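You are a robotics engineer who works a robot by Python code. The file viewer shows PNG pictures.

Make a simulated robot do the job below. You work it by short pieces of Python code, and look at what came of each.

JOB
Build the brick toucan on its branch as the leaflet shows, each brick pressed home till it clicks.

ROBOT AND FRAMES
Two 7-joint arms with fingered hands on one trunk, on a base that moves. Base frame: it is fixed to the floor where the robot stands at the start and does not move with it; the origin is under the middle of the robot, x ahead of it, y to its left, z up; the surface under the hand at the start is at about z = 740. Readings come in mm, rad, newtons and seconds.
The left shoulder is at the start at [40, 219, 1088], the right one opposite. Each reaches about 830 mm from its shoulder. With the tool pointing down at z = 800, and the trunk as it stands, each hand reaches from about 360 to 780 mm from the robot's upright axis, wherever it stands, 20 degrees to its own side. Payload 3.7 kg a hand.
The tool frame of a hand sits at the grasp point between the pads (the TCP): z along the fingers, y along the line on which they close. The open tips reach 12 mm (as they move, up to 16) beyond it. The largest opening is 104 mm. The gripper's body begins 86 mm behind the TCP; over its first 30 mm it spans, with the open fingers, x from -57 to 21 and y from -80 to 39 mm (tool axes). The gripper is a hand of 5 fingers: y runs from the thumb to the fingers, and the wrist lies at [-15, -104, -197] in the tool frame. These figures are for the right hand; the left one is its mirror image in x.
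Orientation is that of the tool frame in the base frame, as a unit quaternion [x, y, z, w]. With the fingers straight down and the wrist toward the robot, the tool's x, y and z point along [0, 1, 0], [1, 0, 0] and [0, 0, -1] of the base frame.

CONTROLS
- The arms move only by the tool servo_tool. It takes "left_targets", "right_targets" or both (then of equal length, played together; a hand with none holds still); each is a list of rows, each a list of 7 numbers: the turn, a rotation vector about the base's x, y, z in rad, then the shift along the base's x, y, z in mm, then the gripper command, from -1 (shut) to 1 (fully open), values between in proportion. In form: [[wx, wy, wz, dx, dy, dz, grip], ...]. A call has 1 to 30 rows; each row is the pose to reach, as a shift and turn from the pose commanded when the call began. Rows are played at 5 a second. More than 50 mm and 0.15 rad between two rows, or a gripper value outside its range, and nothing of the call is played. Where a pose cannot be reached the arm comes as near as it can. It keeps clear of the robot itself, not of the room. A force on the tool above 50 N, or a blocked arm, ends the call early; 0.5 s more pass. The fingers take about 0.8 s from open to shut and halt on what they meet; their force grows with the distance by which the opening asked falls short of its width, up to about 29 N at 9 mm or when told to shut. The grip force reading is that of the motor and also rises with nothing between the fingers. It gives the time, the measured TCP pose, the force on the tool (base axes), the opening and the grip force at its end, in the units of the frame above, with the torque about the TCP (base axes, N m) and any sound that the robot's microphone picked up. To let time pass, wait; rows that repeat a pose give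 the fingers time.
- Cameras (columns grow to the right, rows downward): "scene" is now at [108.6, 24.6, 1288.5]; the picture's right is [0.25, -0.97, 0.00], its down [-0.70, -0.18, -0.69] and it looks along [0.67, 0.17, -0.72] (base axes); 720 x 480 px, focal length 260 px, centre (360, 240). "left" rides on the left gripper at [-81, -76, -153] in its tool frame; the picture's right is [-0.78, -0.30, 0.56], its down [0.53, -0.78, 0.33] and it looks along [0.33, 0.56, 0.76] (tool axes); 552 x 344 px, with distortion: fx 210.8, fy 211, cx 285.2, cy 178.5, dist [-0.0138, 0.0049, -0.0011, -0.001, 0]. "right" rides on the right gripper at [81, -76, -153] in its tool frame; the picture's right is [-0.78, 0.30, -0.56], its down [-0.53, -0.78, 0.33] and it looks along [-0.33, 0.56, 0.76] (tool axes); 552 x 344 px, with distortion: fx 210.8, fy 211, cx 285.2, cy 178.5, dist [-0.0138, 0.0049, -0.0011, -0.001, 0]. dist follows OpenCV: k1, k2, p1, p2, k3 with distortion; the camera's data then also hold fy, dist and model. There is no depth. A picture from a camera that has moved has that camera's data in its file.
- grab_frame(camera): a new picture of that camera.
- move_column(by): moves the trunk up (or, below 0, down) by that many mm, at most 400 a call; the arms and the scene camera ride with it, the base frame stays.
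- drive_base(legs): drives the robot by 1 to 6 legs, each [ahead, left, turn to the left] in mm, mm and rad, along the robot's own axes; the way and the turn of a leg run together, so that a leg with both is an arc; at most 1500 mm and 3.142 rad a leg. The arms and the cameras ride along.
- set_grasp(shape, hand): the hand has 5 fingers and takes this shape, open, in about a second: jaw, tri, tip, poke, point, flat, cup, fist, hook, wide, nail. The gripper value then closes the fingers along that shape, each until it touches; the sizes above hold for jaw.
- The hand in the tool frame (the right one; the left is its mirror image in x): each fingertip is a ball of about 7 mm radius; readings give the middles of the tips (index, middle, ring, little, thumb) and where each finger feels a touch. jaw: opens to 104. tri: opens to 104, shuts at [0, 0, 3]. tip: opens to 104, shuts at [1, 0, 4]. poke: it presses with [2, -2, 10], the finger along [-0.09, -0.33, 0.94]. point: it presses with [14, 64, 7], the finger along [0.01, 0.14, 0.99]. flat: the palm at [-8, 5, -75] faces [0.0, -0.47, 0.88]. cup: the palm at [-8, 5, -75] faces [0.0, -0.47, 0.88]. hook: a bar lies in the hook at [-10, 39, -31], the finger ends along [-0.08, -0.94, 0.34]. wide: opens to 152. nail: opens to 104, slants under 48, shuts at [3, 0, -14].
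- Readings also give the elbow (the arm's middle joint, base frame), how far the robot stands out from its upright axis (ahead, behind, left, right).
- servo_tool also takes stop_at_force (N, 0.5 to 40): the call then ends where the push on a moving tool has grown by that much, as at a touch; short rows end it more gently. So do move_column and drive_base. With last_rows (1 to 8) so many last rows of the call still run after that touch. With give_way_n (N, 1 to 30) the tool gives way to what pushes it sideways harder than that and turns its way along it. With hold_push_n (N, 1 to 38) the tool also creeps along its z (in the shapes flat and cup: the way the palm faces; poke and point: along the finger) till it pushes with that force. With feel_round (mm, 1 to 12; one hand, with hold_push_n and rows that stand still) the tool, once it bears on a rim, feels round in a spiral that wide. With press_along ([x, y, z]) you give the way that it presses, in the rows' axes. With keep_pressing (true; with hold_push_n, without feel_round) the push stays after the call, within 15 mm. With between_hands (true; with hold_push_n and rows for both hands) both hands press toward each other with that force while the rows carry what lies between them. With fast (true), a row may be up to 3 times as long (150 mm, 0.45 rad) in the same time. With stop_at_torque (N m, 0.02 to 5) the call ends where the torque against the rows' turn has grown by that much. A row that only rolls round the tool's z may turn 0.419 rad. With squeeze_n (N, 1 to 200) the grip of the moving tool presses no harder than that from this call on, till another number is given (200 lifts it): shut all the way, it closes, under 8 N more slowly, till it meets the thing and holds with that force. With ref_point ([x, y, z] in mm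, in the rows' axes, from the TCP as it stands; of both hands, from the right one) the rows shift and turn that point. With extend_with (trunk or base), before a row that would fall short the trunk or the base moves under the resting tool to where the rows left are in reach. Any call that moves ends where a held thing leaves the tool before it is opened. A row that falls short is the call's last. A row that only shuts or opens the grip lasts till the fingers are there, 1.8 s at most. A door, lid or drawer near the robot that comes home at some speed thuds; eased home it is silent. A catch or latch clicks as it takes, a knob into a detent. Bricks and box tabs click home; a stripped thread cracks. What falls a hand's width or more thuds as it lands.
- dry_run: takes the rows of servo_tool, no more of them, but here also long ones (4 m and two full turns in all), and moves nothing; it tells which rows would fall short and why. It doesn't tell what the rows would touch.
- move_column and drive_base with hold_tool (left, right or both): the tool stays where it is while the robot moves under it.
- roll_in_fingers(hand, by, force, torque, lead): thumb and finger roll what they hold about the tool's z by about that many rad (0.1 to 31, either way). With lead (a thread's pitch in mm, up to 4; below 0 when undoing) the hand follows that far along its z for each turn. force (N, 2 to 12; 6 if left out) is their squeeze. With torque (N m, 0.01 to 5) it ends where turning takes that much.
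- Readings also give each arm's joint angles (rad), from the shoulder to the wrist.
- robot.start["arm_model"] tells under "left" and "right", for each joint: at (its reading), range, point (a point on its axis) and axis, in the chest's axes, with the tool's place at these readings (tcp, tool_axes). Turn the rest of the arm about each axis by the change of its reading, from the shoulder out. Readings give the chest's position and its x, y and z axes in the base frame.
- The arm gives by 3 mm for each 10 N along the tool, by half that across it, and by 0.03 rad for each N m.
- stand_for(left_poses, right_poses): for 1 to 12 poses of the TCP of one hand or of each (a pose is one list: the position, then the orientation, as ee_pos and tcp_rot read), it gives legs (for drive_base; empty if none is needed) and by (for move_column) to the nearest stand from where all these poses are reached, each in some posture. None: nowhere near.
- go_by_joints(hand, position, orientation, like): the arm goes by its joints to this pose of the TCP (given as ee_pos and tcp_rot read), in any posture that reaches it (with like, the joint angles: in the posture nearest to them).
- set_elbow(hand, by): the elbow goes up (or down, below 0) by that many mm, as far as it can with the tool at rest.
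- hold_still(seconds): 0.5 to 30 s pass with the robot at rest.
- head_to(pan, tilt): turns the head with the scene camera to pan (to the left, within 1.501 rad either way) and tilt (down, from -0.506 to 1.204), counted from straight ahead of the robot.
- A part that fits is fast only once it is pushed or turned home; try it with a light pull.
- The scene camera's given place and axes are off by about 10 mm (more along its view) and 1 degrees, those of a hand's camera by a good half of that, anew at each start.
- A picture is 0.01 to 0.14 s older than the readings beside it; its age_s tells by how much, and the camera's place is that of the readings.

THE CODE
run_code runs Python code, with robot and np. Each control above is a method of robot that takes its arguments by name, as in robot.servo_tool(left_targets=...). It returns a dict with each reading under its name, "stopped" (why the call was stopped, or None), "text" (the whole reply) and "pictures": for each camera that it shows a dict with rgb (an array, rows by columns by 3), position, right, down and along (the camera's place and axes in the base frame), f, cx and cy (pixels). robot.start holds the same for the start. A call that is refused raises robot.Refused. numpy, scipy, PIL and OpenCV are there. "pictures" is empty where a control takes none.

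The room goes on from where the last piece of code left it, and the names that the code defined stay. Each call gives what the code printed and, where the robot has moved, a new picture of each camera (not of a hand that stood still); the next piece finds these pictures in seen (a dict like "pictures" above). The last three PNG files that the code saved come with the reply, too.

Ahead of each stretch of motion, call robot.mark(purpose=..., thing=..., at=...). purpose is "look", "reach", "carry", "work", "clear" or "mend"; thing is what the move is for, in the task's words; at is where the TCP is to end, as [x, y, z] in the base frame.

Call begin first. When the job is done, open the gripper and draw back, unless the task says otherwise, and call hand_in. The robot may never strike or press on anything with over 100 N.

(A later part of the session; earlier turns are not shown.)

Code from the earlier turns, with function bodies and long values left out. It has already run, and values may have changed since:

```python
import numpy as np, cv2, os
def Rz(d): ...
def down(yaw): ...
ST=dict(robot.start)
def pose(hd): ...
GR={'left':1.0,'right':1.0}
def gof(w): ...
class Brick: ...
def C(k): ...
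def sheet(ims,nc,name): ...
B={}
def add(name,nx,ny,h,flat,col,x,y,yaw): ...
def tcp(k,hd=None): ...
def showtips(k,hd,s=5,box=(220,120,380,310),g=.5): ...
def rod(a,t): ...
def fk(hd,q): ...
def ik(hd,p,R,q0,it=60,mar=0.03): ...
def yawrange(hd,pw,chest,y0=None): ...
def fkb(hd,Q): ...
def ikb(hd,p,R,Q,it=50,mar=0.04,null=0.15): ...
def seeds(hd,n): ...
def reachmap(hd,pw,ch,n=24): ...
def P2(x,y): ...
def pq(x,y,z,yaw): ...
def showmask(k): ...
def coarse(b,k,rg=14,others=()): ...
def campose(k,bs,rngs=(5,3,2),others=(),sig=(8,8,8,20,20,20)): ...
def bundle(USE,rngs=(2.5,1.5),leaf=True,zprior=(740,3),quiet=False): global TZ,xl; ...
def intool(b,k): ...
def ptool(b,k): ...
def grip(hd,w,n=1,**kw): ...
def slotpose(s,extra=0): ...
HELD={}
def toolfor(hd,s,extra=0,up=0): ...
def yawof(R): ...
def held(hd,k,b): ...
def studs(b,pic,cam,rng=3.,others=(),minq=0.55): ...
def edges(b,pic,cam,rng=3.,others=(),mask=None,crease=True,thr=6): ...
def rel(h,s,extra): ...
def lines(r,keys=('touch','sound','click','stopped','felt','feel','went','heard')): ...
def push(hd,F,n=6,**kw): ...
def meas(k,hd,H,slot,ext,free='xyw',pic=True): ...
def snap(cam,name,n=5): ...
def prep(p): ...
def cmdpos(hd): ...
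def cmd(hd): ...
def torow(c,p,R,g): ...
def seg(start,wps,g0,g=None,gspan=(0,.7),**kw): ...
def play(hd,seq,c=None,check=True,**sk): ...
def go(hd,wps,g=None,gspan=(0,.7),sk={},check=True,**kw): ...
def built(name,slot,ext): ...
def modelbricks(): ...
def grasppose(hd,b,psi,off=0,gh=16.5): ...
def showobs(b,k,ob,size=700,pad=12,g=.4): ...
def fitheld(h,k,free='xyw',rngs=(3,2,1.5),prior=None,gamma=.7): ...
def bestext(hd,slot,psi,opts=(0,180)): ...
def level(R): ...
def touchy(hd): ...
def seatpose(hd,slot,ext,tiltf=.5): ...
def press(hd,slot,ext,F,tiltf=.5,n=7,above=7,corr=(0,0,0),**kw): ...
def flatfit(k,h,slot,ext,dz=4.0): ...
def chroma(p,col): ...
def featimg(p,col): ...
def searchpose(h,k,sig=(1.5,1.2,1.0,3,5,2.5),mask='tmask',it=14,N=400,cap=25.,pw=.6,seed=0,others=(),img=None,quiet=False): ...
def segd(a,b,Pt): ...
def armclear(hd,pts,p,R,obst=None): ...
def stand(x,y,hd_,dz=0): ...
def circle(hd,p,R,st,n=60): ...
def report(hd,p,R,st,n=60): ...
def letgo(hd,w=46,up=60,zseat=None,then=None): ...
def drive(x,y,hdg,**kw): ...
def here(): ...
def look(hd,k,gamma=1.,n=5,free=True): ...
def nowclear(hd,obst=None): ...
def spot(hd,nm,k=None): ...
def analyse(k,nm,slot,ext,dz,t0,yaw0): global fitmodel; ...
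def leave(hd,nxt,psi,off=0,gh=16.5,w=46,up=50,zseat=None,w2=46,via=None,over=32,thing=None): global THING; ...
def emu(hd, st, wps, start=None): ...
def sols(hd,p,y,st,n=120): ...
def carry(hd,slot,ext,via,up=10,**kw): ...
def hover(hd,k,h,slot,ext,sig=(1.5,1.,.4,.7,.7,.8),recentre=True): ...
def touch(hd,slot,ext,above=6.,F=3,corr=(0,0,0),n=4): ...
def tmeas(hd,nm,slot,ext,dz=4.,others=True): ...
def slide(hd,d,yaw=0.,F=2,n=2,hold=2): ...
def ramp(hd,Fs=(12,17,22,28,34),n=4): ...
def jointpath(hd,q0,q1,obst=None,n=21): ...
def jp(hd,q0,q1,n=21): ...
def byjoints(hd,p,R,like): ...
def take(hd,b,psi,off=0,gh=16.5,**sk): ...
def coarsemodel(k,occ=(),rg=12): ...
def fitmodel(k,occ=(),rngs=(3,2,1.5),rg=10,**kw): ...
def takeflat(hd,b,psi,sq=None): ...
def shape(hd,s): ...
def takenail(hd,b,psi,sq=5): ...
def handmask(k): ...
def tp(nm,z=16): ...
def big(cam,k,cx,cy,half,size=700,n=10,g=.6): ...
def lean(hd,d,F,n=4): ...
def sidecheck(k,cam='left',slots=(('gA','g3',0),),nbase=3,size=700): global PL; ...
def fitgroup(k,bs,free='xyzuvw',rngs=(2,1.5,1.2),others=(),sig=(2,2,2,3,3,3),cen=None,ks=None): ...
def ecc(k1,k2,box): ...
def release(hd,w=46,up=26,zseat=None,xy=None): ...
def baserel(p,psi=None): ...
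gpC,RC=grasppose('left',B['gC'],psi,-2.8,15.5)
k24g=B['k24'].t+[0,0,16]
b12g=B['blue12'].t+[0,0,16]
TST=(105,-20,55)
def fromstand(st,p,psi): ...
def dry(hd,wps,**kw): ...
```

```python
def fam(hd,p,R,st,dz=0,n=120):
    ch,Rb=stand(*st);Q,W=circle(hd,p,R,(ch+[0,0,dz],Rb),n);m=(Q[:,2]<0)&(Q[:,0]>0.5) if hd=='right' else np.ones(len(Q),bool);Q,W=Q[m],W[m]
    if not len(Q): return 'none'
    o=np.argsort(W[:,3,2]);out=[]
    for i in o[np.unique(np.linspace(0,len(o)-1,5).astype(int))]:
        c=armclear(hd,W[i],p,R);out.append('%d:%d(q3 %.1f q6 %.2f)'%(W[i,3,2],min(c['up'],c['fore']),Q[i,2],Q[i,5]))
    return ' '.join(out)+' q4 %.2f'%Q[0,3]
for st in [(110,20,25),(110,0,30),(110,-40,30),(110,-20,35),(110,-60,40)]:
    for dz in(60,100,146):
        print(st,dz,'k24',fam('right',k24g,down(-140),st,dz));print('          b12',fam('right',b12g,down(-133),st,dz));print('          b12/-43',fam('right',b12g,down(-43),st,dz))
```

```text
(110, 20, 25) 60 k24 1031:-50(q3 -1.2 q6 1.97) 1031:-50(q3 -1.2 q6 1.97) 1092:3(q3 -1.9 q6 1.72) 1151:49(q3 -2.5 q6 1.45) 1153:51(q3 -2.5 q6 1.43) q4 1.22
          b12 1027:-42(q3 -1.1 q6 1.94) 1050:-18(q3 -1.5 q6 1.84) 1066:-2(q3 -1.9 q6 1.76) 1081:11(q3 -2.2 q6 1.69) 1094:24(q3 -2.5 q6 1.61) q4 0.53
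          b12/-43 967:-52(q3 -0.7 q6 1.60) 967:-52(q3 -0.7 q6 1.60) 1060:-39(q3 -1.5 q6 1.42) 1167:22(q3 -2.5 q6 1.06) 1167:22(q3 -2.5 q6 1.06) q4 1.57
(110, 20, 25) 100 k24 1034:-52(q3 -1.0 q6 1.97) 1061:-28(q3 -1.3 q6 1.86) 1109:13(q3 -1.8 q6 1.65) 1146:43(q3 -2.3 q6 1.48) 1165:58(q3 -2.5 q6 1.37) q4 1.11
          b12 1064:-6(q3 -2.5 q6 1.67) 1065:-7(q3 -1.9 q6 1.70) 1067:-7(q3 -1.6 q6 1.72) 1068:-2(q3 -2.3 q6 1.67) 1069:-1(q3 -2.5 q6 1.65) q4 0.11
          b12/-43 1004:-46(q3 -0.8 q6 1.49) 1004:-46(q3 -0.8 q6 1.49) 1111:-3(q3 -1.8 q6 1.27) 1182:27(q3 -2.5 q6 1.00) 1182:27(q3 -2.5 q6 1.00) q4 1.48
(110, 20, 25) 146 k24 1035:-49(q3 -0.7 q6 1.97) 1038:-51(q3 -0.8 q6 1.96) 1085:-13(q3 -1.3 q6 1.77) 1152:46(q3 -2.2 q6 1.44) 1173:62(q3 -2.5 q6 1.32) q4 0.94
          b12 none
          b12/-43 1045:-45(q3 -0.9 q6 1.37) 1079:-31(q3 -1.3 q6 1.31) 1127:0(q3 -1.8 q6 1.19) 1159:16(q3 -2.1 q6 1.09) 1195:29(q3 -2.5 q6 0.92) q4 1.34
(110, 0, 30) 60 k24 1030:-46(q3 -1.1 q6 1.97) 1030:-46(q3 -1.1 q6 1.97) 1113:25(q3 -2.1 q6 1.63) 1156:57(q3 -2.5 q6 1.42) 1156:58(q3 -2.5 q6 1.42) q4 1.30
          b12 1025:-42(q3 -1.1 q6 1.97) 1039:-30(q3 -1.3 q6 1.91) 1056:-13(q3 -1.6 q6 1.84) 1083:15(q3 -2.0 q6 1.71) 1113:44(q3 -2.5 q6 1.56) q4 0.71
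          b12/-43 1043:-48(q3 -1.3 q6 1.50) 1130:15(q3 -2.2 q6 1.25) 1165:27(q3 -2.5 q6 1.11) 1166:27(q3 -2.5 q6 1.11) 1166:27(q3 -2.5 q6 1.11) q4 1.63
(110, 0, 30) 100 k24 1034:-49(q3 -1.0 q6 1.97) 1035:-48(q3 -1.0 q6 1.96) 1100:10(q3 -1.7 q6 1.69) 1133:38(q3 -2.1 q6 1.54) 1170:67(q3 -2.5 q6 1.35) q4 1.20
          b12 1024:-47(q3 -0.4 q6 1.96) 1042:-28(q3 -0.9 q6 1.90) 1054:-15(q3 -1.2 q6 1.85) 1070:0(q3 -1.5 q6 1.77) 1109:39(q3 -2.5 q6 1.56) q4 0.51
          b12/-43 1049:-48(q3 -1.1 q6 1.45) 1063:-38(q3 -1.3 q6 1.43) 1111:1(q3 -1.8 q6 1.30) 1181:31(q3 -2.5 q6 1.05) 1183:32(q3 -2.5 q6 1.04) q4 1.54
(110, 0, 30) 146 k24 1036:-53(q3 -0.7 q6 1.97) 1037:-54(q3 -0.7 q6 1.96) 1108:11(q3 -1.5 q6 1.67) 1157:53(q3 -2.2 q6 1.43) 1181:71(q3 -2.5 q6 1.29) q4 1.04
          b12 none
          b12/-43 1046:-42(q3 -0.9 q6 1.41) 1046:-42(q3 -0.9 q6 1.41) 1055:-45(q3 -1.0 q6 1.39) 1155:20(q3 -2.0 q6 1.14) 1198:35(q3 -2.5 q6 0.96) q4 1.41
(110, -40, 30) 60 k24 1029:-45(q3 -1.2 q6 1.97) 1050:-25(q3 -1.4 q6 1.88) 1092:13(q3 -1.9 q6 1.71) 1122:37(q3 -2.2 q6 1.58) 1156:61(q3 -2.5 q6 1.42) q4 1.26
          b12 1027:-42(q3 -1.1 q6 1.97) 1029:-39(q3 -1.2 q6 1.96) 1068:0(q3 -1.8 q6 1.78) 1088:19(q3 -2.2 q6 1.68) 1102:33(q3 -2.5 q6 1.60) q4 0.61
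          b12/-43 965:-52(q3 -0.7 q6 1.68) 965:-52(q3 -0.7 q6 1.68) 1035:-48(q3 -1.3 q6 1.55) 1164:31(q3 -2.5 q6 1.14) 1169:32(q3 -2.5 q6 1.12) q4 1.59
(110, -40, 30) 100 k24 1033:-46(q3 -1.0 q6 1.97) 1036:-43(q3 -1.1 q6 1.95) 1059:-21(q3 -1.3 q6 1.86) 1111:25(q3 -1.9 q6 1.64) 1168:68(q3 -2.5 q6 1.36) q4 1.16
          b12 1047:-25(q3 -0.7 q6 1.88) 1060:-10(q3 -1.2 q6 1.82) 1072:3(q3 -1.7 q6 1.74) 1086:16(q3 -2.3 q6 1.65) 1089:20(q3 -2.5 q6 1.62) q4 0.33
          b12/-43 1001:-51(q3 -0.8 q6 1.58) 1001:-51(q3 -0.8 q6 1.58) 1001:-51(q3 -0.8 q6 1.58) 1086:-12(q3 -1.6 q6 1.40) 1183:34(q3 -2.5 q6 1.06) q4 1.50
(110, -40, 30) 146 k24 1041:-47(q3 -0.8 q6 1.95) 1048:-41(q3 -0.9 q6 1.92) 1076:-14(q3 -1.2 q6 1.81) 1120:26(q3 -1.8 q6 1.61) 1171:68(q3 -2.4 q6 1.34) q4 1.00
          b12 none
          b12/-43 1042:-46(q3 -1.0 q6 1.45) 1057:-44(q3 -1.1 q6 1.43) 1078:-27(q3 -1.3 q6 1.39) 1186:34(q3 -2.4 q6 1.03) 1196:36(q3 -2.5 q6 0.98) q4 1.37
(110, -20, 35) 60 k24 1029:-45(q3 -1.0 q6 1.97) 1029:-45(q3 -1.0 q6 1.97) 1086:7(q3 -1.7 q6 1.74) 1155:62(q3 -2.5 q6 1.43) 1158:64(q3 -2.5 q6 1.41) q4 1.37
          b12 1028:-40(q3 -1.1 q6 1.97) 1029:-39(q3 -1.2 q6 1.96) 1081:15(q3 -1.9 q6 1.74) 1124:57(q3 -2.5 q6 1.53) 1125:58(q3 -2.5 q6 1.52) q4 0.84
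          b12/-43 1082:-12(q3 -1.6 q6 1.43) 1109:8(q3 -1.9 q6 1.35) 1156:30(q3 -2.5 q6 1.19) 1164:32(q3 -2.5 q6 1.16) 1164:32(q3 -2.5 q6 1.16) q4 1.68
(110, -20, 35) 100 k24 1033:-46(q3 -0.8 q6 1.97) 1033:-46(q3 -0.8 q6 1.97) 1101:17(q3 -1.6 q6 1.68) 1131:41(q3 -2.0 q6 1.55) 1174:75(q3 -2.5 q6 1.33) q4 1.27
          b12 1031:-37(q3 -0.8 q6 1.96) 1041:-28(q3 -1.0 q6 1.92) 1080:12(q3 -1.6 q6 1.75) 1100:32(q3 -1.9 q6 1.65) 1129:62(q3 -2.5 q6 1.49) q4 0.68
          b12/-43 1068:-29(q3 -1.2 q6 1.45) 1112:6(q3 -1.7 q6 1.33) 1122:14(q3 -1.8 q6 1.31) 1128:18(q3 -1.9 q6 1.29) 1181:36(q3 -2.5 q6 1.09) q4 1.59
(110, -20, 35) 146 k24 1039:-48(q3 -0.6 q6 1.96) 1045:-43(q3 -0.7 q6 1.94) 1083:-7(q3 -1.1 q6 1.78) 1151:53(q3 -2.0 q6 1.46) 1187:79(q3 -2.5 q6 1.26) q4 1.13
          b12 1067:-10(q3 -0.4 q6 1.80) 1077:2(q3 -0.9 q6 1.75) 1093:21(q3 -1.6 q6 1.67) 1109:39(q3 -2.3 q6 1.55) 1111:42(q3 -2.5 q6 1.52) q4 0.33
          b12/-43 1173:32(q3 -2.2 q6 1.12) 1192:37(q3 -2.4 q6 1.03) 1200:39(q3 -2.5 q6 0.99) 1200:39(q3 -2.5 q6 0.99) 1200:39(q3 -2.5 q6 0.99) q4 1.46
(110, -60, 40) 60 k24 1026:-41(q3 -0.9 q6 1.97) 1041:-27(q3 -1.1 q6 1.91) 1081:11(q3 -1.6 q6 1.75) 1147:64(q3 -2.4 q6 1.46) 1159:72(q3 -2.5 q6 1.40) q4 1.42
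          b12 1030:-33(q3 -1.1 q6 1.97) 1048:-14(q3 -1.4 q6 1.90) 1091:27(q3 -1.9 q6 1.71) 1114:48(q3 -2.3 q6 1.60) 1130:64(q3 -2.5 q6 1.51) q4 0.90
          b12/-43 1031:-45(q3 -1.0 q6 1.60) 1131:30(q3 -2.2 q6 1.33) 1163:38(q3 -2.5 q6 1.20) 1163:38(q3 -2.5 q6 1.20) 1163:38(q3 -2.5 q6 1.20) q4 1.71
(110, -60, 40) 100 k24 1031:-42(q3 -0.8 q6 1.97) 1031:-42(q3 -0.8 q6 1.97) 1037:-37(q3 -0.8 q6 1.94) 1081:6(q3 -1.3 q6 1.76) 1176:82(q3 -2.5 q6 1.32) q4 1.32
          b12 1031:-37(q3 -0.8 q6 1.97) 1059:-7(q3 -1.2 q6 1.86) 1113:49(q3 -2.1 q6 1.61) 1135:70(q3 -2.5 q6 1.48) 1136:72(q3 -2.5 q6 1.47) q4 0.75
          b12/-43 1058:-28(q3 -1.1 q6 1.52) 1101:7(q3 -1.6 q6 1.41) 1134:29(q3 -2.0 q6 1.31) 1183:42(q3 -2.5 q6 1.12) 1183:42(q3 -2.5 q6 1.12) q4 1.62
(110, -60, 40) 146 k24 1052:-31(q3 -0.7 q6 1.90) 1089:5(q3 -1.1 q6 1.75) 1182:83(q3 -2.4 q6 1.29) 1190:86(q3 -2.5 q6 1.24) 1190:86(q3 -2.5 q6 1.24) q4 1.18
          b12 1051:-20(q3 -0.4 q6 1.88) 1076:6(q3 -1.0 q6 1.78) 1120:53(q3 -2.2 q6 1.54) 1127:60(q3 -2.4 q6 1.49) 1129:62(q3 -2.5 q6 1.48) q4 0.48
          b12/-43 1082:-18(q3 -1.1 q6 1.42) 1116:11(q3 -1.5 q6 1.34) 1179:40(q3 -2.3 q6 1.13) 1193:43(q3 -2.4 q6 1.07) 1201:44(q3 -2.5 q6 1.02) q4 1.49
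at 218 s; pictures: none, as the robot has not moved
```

```python
TST=(108,-20,35)
pk=fromstand(TST,[650,-170,985],-45);print(pk[0])
robot.mark(purpose='clear',thing='green slope',at=pk[0].tolist())
r=go('right',[(np.array([450,195,955.]),down(-50)),(np.array([405,40,985.]),down(-68)),pk],vmax=42,acc=12,blend=50);nowclear('right')
if r is not None and not r['stopped']:
    THING='green slope';robot.mark(purpose='reach',thing=THING,at=gpC.tolist())
    shape('left','tri')
    r=go('left',[(gpC+[0,0,75],RC),(gpC+[0,0,32],RC)],g=gof(46),gspan=(.1,.8),vmax=36,acc=11,blend=25,sk=dict(squeeze_n=200))
    b=spot('left','gC');print(b.t,b.yaw);nowclear('left')
```

```text
[ 359.30283831 -196.45297925  985.        ]
right t 221.0 p [ 359.8 -196.9  984.1] rpy [ -0.2   0.3 -90.8] F [0.0, -1.0, -0.2] T [-0.04, -0.02, 0.0] w 46.0 gf 0.0 stopped None
elbow [88.8, -234.0, 1146.6] {'up': 386, 'fore': 224, 'wrist': 196, 'hand': 133, 'cam': 147} [ 2.494  1.351 -2.234  2.161 -1.862  1.998 -1.143]
left t 221.9 p [596.6 354.8 876.4] rpy [ -0.1  -0.2 -99.4] F [-1.3, 0.2, -0.8] T [-0.01, -0.01, -0.01] w 95.2 gf 0.1 stopped None
[[-7.6, 54.8, 4.5], [8.9, 53.7, 4.2], [25.2, -7.0, -55.0], [36.3, -8.6, -62.3], [-2.1, -58.1, 2.8]]
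left t 225.3 p [739.1 349.4 787.1] rpy [ -0.   -0.1 -54.7] F [0.2, 0.8, 0.3] T [0.01, -0.01, 0.02] w 44.9 gf 0.0 stopped None
read-cmd [ 0.9  0.7 -0.1] [-0.11 -0.03  0.09]
gC [734.9 349.8 740.4] rpy [   0.     0.  -144.3] n 109 med 0.08 bias -0.43 sd [0.12 0.08 0.51]
    was [735.9 347.6 740.4] -144.8
[734.89906984 349.75212239 740.4       ] -144.33857231756195
elbow [445.7, 607.5, 958.8] {'up': 426, 'fore': 312, 'wrist': 299, 'hand': 303, 'cam': 247} [ 1.072  0.536 -0.96   1.155  1.258 -1.068 -0.354]
at 225 s; pictures: scene, right, left, a.png
```

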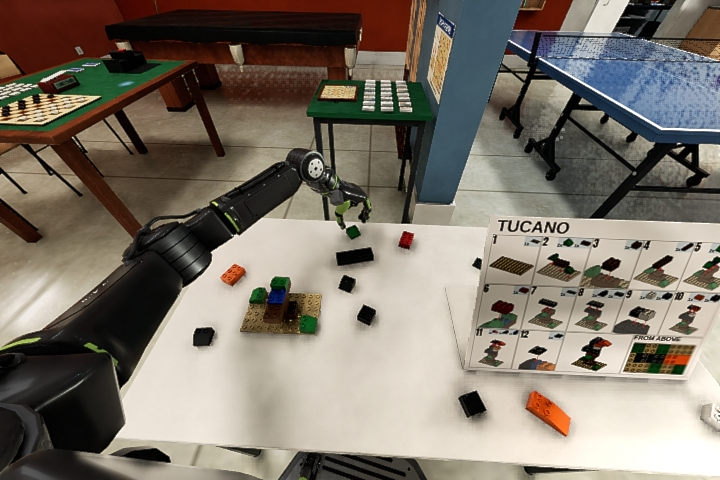

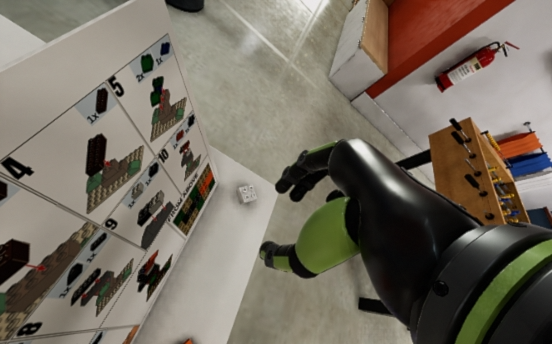

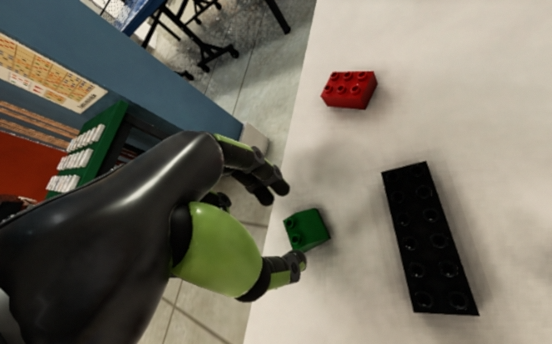

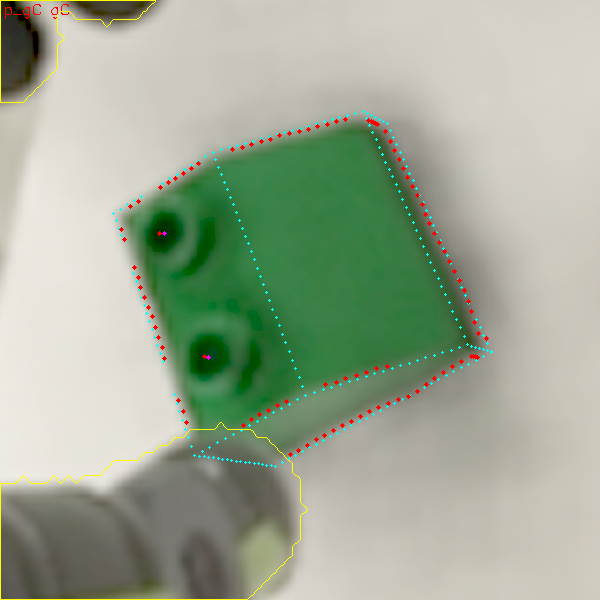

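```python
B['gC']=b;psi=b.yaw+90
H=take('left',b,psi,-3.2,15.5,squeeze_n=200);print(HELD['left'][1])
if H is not None and ST['left_width']>18 and ST['left_finger_force']>20:
    c=cmd('left')
    r=carry('left','g4',0,[(c[0]+[0,0,60],c[1]),(np.array([600,420,880.]),down(-72))],up=13,top=45,blend=25)
    look('left','o_gC');h=hover('left','o_gC',B['gC'],'g4',0);nowclear('left')
```

```text
left t 227.0 p [738.9 351.6 755.3] rpy [ -0.3   0.1 -54.4] F [-0.3, 0.2, 0.1] T [0.01, 0.03, -0.04] w 45.5 gf 0.0 stopped None
read-cmd [ 0.2  1.3 -1. ] [-0.11  0.33 -0.02]
gC [736.6 348.7 741. ] rpy [   0.     0.  -144.3] n 109 med 0.05 bias -0.46 sd [0.13 0.1  0.62]
gC in tool [-2.7  0.1 15.3] rot [ 0.0e+00  1.0e-01 -1.8e+02]
left t 228.3 p [738.8 351.7 755.7] rpy [ -0.2   0.1 -54.3] F [0.2, 0.0, -0.4] T [0.0, -0.02, 0.0] w 27.0 gf 28.6 stopped None
    left_touch: [[-8.1, 14.8, 3.4], [8.6, 15.2, 2.7], -, -, [-1.4, -17.5, 2.9]]
[-2.67388709 -1.7        15.29480682]
left t 232.3 p [449.5 482.8 833.2] rpy [ -0.1   0.1 -88.2] F [0.8, -0.3, -1.0] T [0.0, -0.05, 0.01] w 23.0 gf 29.3 stopped None
    left_touch: [[-7.0, 14.9, 3.9], [10.4, 15.3, 3.0], -, -, [0.2, -16.5, 3.2]]
read-cmd [0.1 1.2 1.2] [0.11 0.12 0.23]
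search [-0.6  0.3 -0.   0.2 -0.2  0.3] score [211.] from [197.8] gC in tool [-3.4 -1.4 15.3] rot [ -0.2  -0.2 179.7]
gC [446.5 482.4 816.8] rpy [  -0.2   -0.2 -177.5] n 104 med 0.11 bias -0.32 sd [0.13 0.16 0.58]
gC in tool [-2.9 -0.9 15.3] rot [  -0.2   -0.2 -179.2]
coarse (np.float64(-1.0), np.float64(-2.0)) model [478.8 481.9 738.7] [-0.72, 0.1, -88.59] n 577 med 0.08 sd [0.16 0.06 0.26 0.11 0.18 0.07 0.07]
  off slot: world [-1.4  1.6 13.7] rot [ 0.1 -0.5  0.5]
elbow [270.6, 807.2, 1051.9] {'up': 530, 'fore': 433, 'wrist': 394, 'hand': 316, 'cam': 447} [ 0.637  1.452 -0.796  2.222  1.827 -1.    -0.752]
at 232 s; pictures: scene, left, a.png
```

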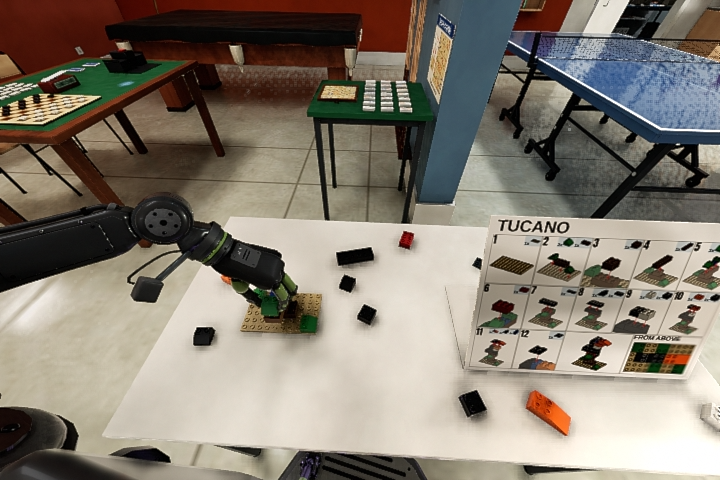

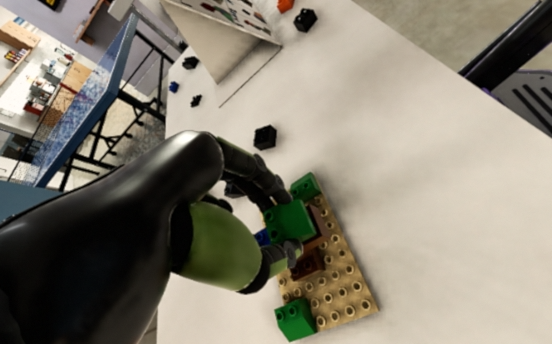

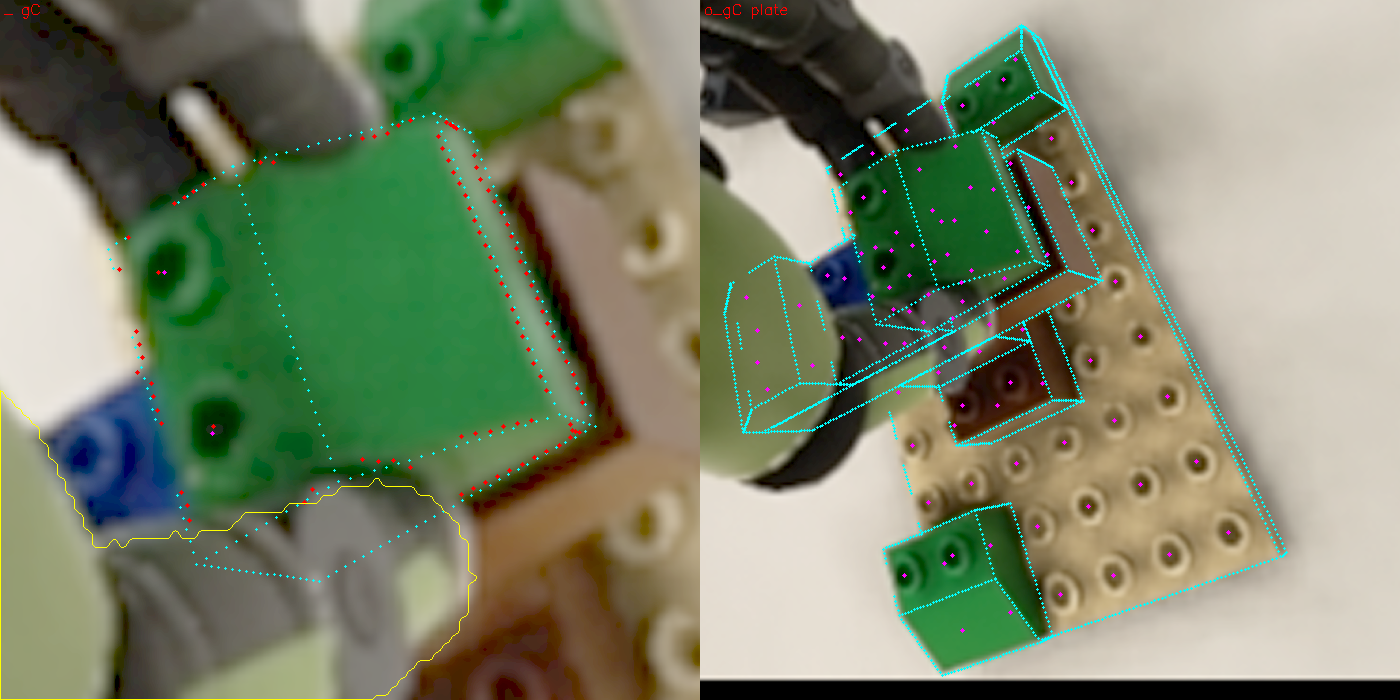

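```python
r=touch('left','g4',0,above=7,F=2.5,corr=(-0.3,0,0),n=5)
off,ya=tmeas('left','gC','g4',0,dz=4);print(off,ya)
```

```text
seat [450.5 479.9 818.4] [  0.     0.   -88.82]
left t 233.2 p [450.7 480.3 825.8] rpy [ -0.2   0.1 -88.6] F [0.4, -0.5, 1.1] T [-0.02, 0.01, 0.02] w 22.8 gf 28.9 stopped None
    left_touch: [[-7.3, 15.6, 3.8], [10.1, 14.7, 3.9], -, -, [-0.3, -16.5, 3.1]]
left t 234.3 p [450.4 480.2 825.6] rpy [ -0.2   0.1 -88.6] F [0.2, 0.9, 1.6] T [-0.03, 0.0, 0.03] w 22.8 gf 28.9 stopped None
    left_touch: [[-7.6, 14.9, 4.0], [10.3, 15.6, 3.3], -, -, [-0.1, -16.4, 2.8]]
above seat 7.2
coarse (np.float64(0.0), np.float64(3.0)) model [478.3 484.8 740.5] [-0.66, 0.13, -88.44] n 584 med 0.06 sd [0.15 0.07 0.25 0.12 0.17 0.08 0.08]
t10_gC off [ 1.59 -2.55] [ 2.04 -2.85] yaw -3.2 -1.1 tcp over seat 20.8 gC in tool [-1.2 -0.8 16.8] rot [ -0.   -0.4 179. ]
[ 1.81963846 -2.70063699] -2.1493741768169263
at 234 s; pictures: scene, left, a.png
```

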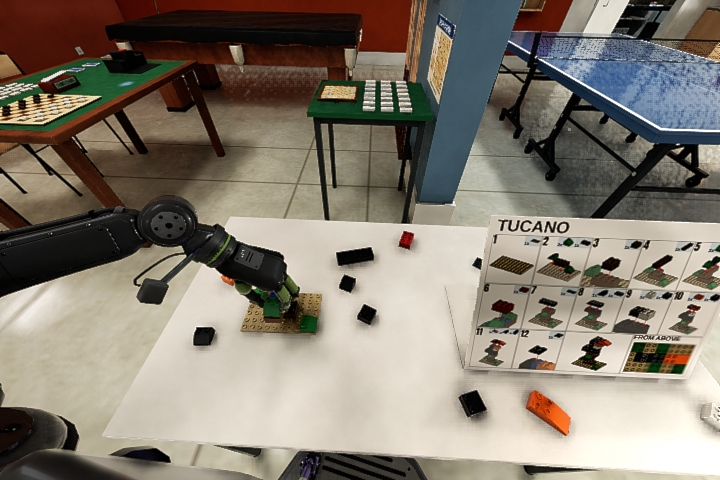

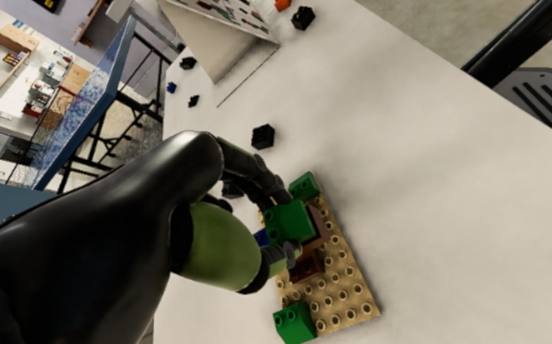

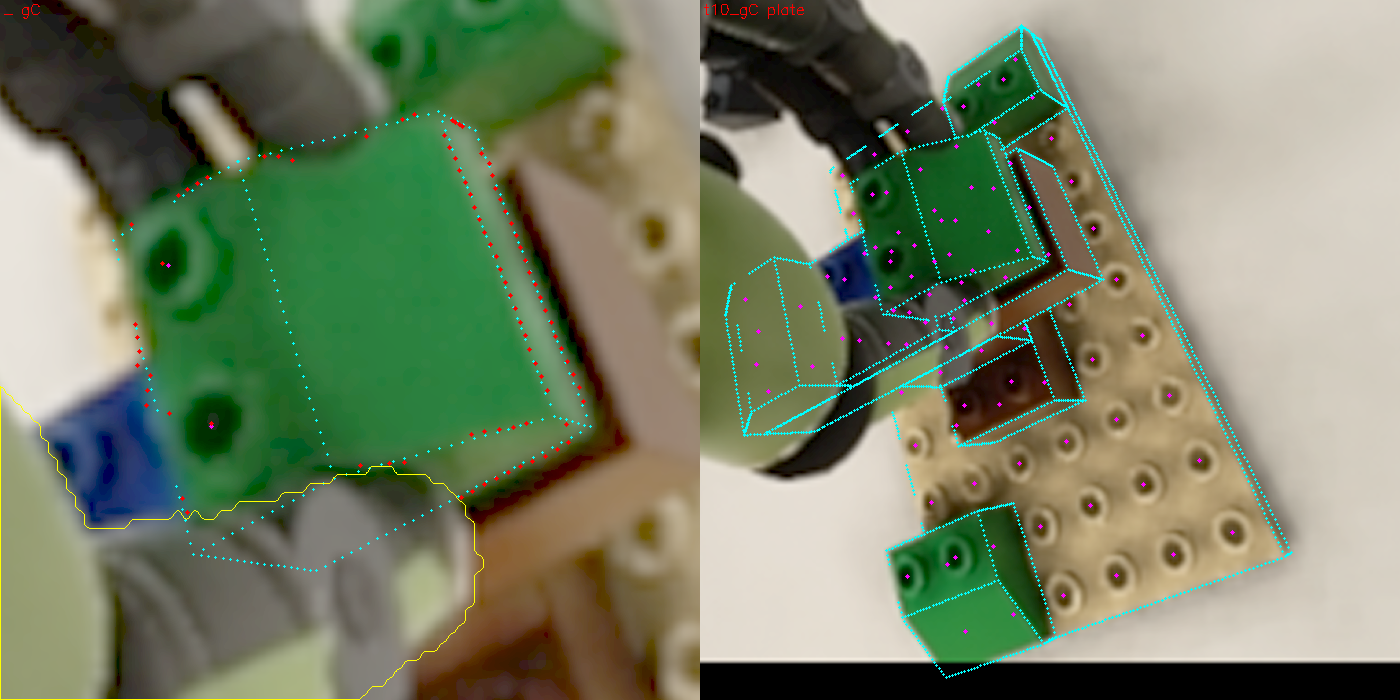

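```python
r=slide('left',[-1.3,1.8],0.8,F=2.5,n=2,hold=3)
off,ya=tmeas('left','gC','g4',0,dz=4);print(off,ya)
```

```text
left t 235.6 p [450.3 482.  825.9] rpy [ -0.   -0.1 -87.6] F [0.3, 0.4, 2.7] T [-0.03, -0.03, 0.0] w 22.1 gf 29.8 stopped None
    heard: click
coarse (np.float64(1.0), np.float64(-1.0)) model [479.2 484.  740.3] [-0.46, 0.1, -88.44] n 575 med 0.08 sd [0.16 0.06 0.25 0.12 0.17 0.07 0.08]
t11_gC off [0.66 0.56] [1.37 0.06] yaw -3.9 -2.8 tcp over seat 21.4 gC in tool [-1.2 -1.2 17.4] rot [ -0.2  -0.5 176.3]
[1.01210762 0.30587436] -3.3903359509176947
at 236 s; pictures: scene, a.png
```

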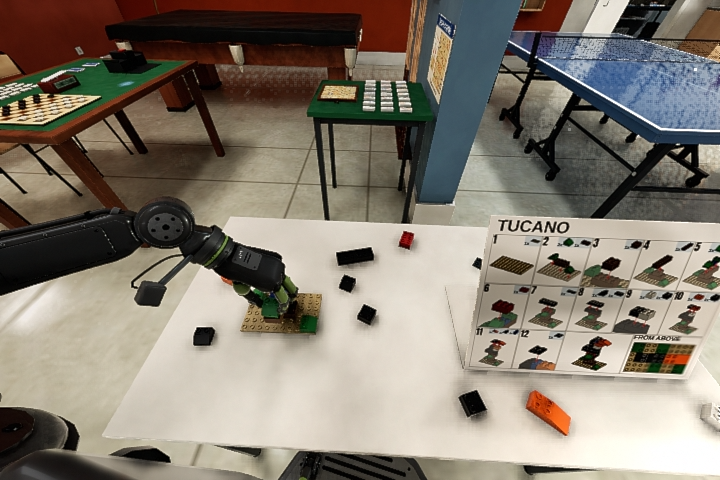

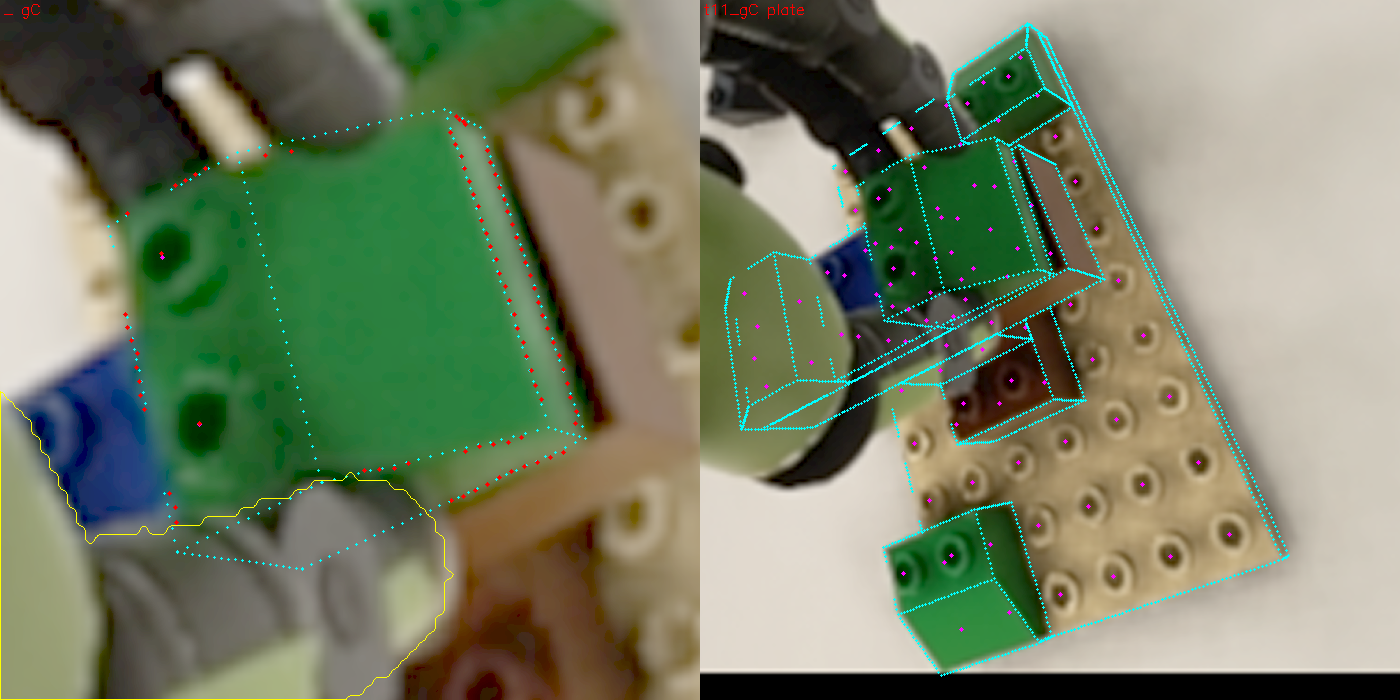

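```python
c=cmd('left');print(c[0],pose('left')[0])
z=pose('left')[0][2]+1.5
r=play('left',[(np.r_[c[0][:2],z],c[1],-1.)]*2,c,False)
look('left','o_gC2',free=False,n=8);h=hover('left','o_gC2',B['gC'],'g4',0,sig=(1.5,1.,.6,1.5,2.5,2.5),recentre=False)
```

```text
[448.87854609 482.08630531 824.56666667] [450.3 482.  825.9]
left t 236.2 p [450.3 482.6 827.1] rpy [ -0.1  -0.1 -87.7] F [-0.8, 0.1, -0.9] T [-0.03, 0.02, -0.01] w 22.0 gf 29.2 stopped None
    left_touch: [[-8.7, 13.5, 3.7], [9.8, 15.9, 4.5], -, -, [1.8, -16.9, 2.5]]
search [-0.4  0.7 -0.1  1.2 -1.1  6.1] score [223.4] from [188.4] gC in tool [-3.8 -1.  15.1] rot [ -1.3  -1.3 174.1]
gC [447.1 483.  812. ] rpy [ -1.2  -1.4 178.1] n 96 med 0.08 bias -0.08 sd [0.15 0.17 0.64]
gC in tool [-3.2 -0.6 15.1] rot [ -1.3  -1.3 175.8]
coarse (np.float64(-1.0), np.float64(-1.0)) model [478.2 482.9 740.5] [-0.49, -0.05, -88.4] n 570 med 0.06 sd [0.15 0.07 0.24 0.12 0.17 0.08 0.08]
  off slot: world [-0.   1.2  7.2] rot [ 1.2  1.  -4.4]
at 236 s; pictures: scene, a.png
```

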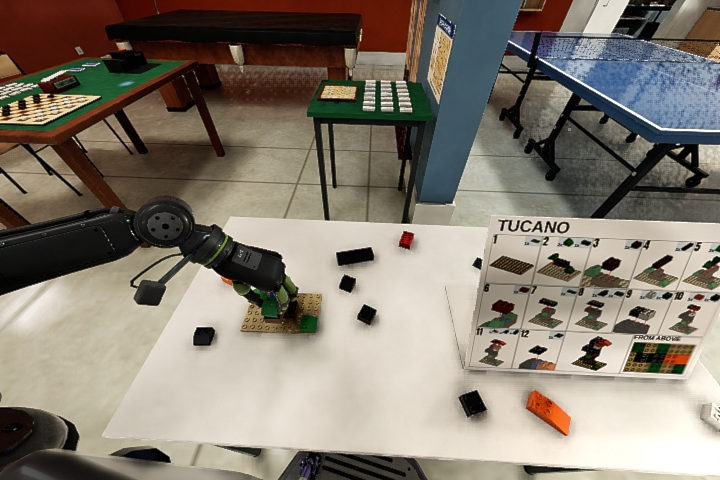

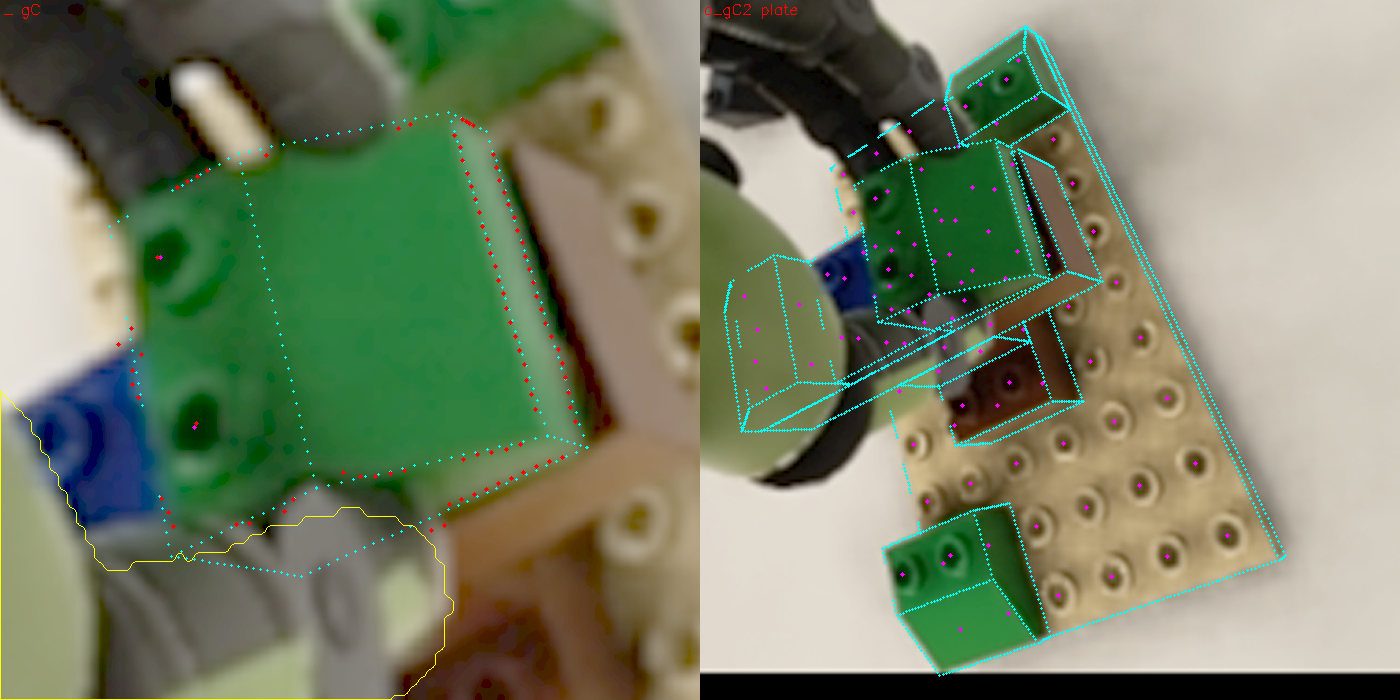

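```python
c=cmd('left');D=Rz(4.0);cen=h.t.copy();cen[:2]+=c[0][:2]-tcp('o_gC2')[0][:2]
p_=cen+D@(c[0]-cen)+[-0.7,-1.1,0];p_[2]=c[0][2];R_=D@c[1];print(p_-c[0])
robot.mark(purpose='work',thing=THING,at=(p_-[0,0,7]).tolist())
r=play('left',[((c[0]+p_)/2,Rz(2)@c[1],-1.),(p_,R_,-1.),(p_,R_,-1.)],c,False)
r=push('left',2.5,5)
off,ya=tmeas('left','gC','g4',0,dz=4);print(off,ya)
```

```text
[-0.66541256 -0.8496982   0.        ]
left t 236.9 p [447.8 481.7 827.8] rpy [ -0.1  -0.1 -84. ] F [-0.6, 0.2, 0.3] T [-0.02, 0.0, 0.02] w 21.6 gf 28.7 stopped None
    left_touch: [[-9.7, 13.2, 4.8], [8.0, 16.0, 4.0], -, -, [1.1, -16.9, 3.4]]
left t 238.4 p [448.9 481.3 823.8] rpy [  0.    0.  -83.8] F [0.5, 0.3, 1.6] T [0.01, 0.02, -0.01] w 22.6 gf 29.3 stopped None
    left_touch: [[-8.3, 14.6, 4.4], [10.0, 13.6, 2.9], -, -, [-2.5, -17.3, 3.2]]
coarse (np.float64(0.0), np.float64(0.0)) model [478.9 482.6 740.2] [-0.42, -0.03, -87.96] n 584 med 0.08 sd [0.17 0.06 0.27 0.11 0.21 0.08 0.08]
t12_gC off [-2.74  0.29] [-2.64  0.19] yaw 5.3 8.2 tcp over seat 19.4 gC in tool [-4.1 -0.8 15.4] rot [   0.    -0.4 -176. ]
[-2.69370864  0.23563739] 6.720603029928245
at 239 s; pictures: scene, left, a.png
```

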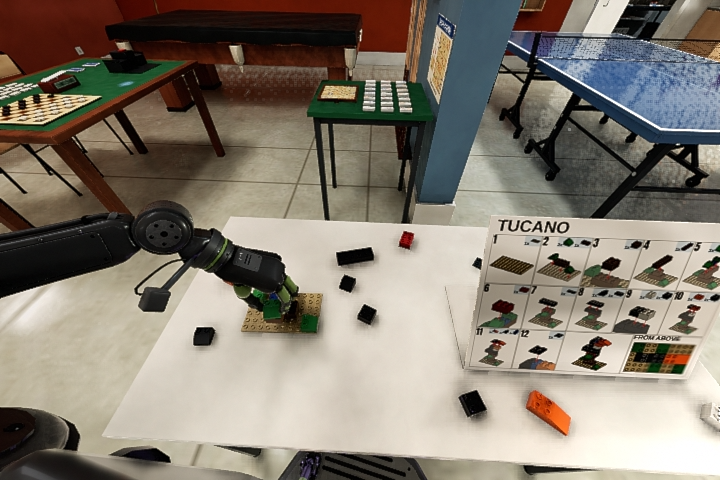

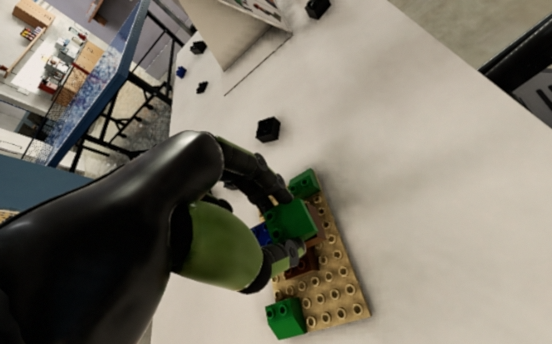

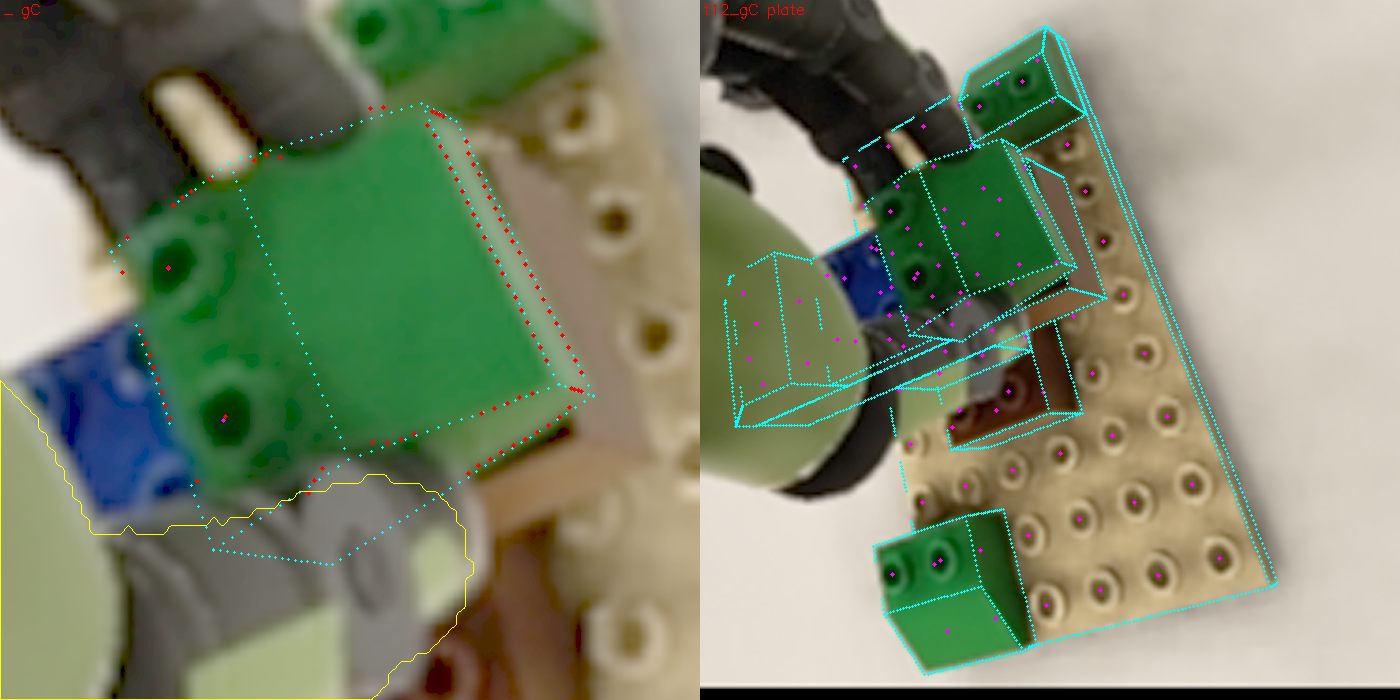

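```python
print(ST['left_fingertips'])
r=slide('left',[2.5,-0.1],-5.0,F=2.5,n=3,hold=2);print(ST['left_fingertips'])
off,ya=tmeas('left','gC','g4',0,dz=4);print(off,ya)
```

```text
[[-8.9, 19.3, 3.7], [9.6, 18.4, 3.2], [25.0, -5.0, -65.4], [37.1, -5.7, -69.9], [-0.9, -21.3, 2.7]]
left t 239.7 p [450.  480.6 823.2] rpy [ -0.1  -0.1 -88.6] F [-0.5, 0.5, 1.9] T [-0.03, -0.01, -0.01] w 22.2 gf 29.0 stopped None
[[-8.9, 19.3, 3.7], [9.1, 18.9, 3.2], [25.0, -5.0, -65.4], [37.1, -5.7, -69.9], [-3.2, -21.0, 2.9]]
coarse (np.float64(0.0), np.float64(1.0)) model [479.  483.2 740.4] [-0.14, -0.27, -87.81] n 563 med 0.07 sd [0.16 0.07 0.26 0.13 0.22 0.08 0.09]
t13_gC off [-1.56  0.71] [-1.41  0.49] yaw 0.4 2.6 tcp over seat 18.8 gC in tool [-4.2 -2.3 14.8] rot [   0.2   -0.  -176.6]
[-1.48449931  0.60149988] 1.471700036523654
at 240 s; pictures: scene, left, a.png
```

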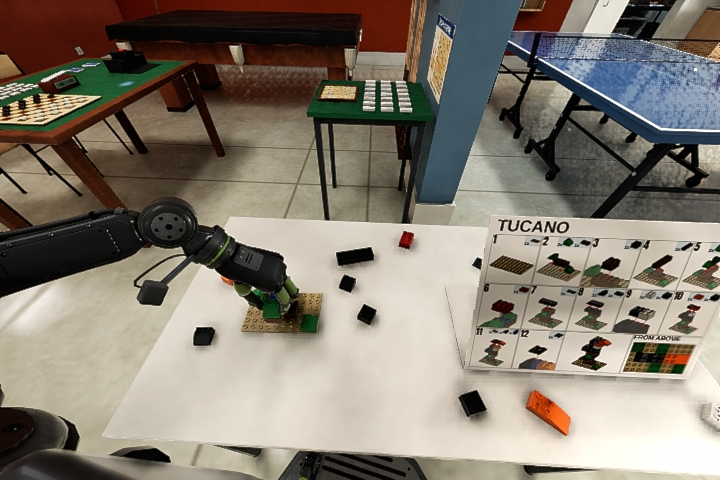

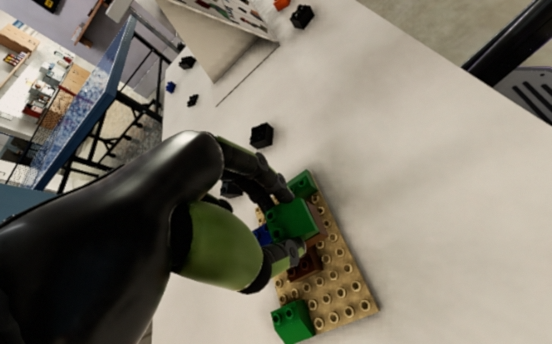

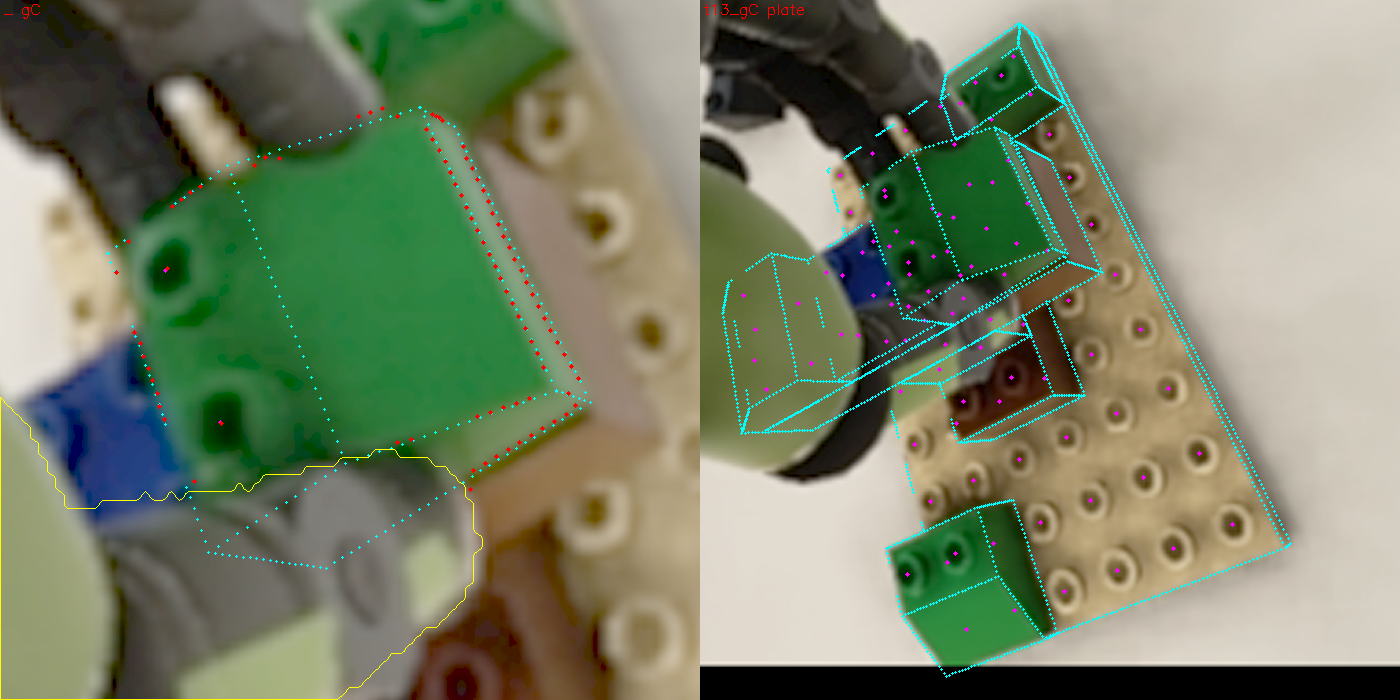

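```python
r=slide('left',[1.4,-0.3],-1.0,F=4,n=2,hold=2);print(ST['left_fingertips'],ST['left_mean force'])
off,ya=tmeas('left','gC','g4',0,dz=4);print(off,ya)
```

```text
left t 240.7 p [452.5 481.8 822.1] rpy [ -0.1   0.  -89.5] F [-1.0, 1.2, 3.2] T [-0.03, 0.04, 0.06] w 22.2 gf 29.4 stopped None
[[-9.7, 18.5, 4.1], [9.1, 18.9, 3.2], [25.0, -5.0, -65.4], [37.1, -5.7, -69.9], [-2.1, -21.1, 3.1]] [-1.06, -0.02, 3.17]
coarse (np.float64(1.0), np.float64(0.0)) model [480.1 483.7 740.7] [-0.33, -0.13, -88.0] n 561 med 0.07 sd [0.15 0.07 0.22 0.13 0.24 0.07 0.08]
t14_gC off [-1.38  0.41] [-1.12  0.17] yaw -2.1 -0.5 tcp over seat 17.2 gC in tool [-5.1 -1.2 13.2] rot [ 1.00e-01 -2.00e-01 -1.79e+02]
[-1.2486929   0.29076925] -1.3099140222099253
at 241 s; pictures: scene, a.png
```

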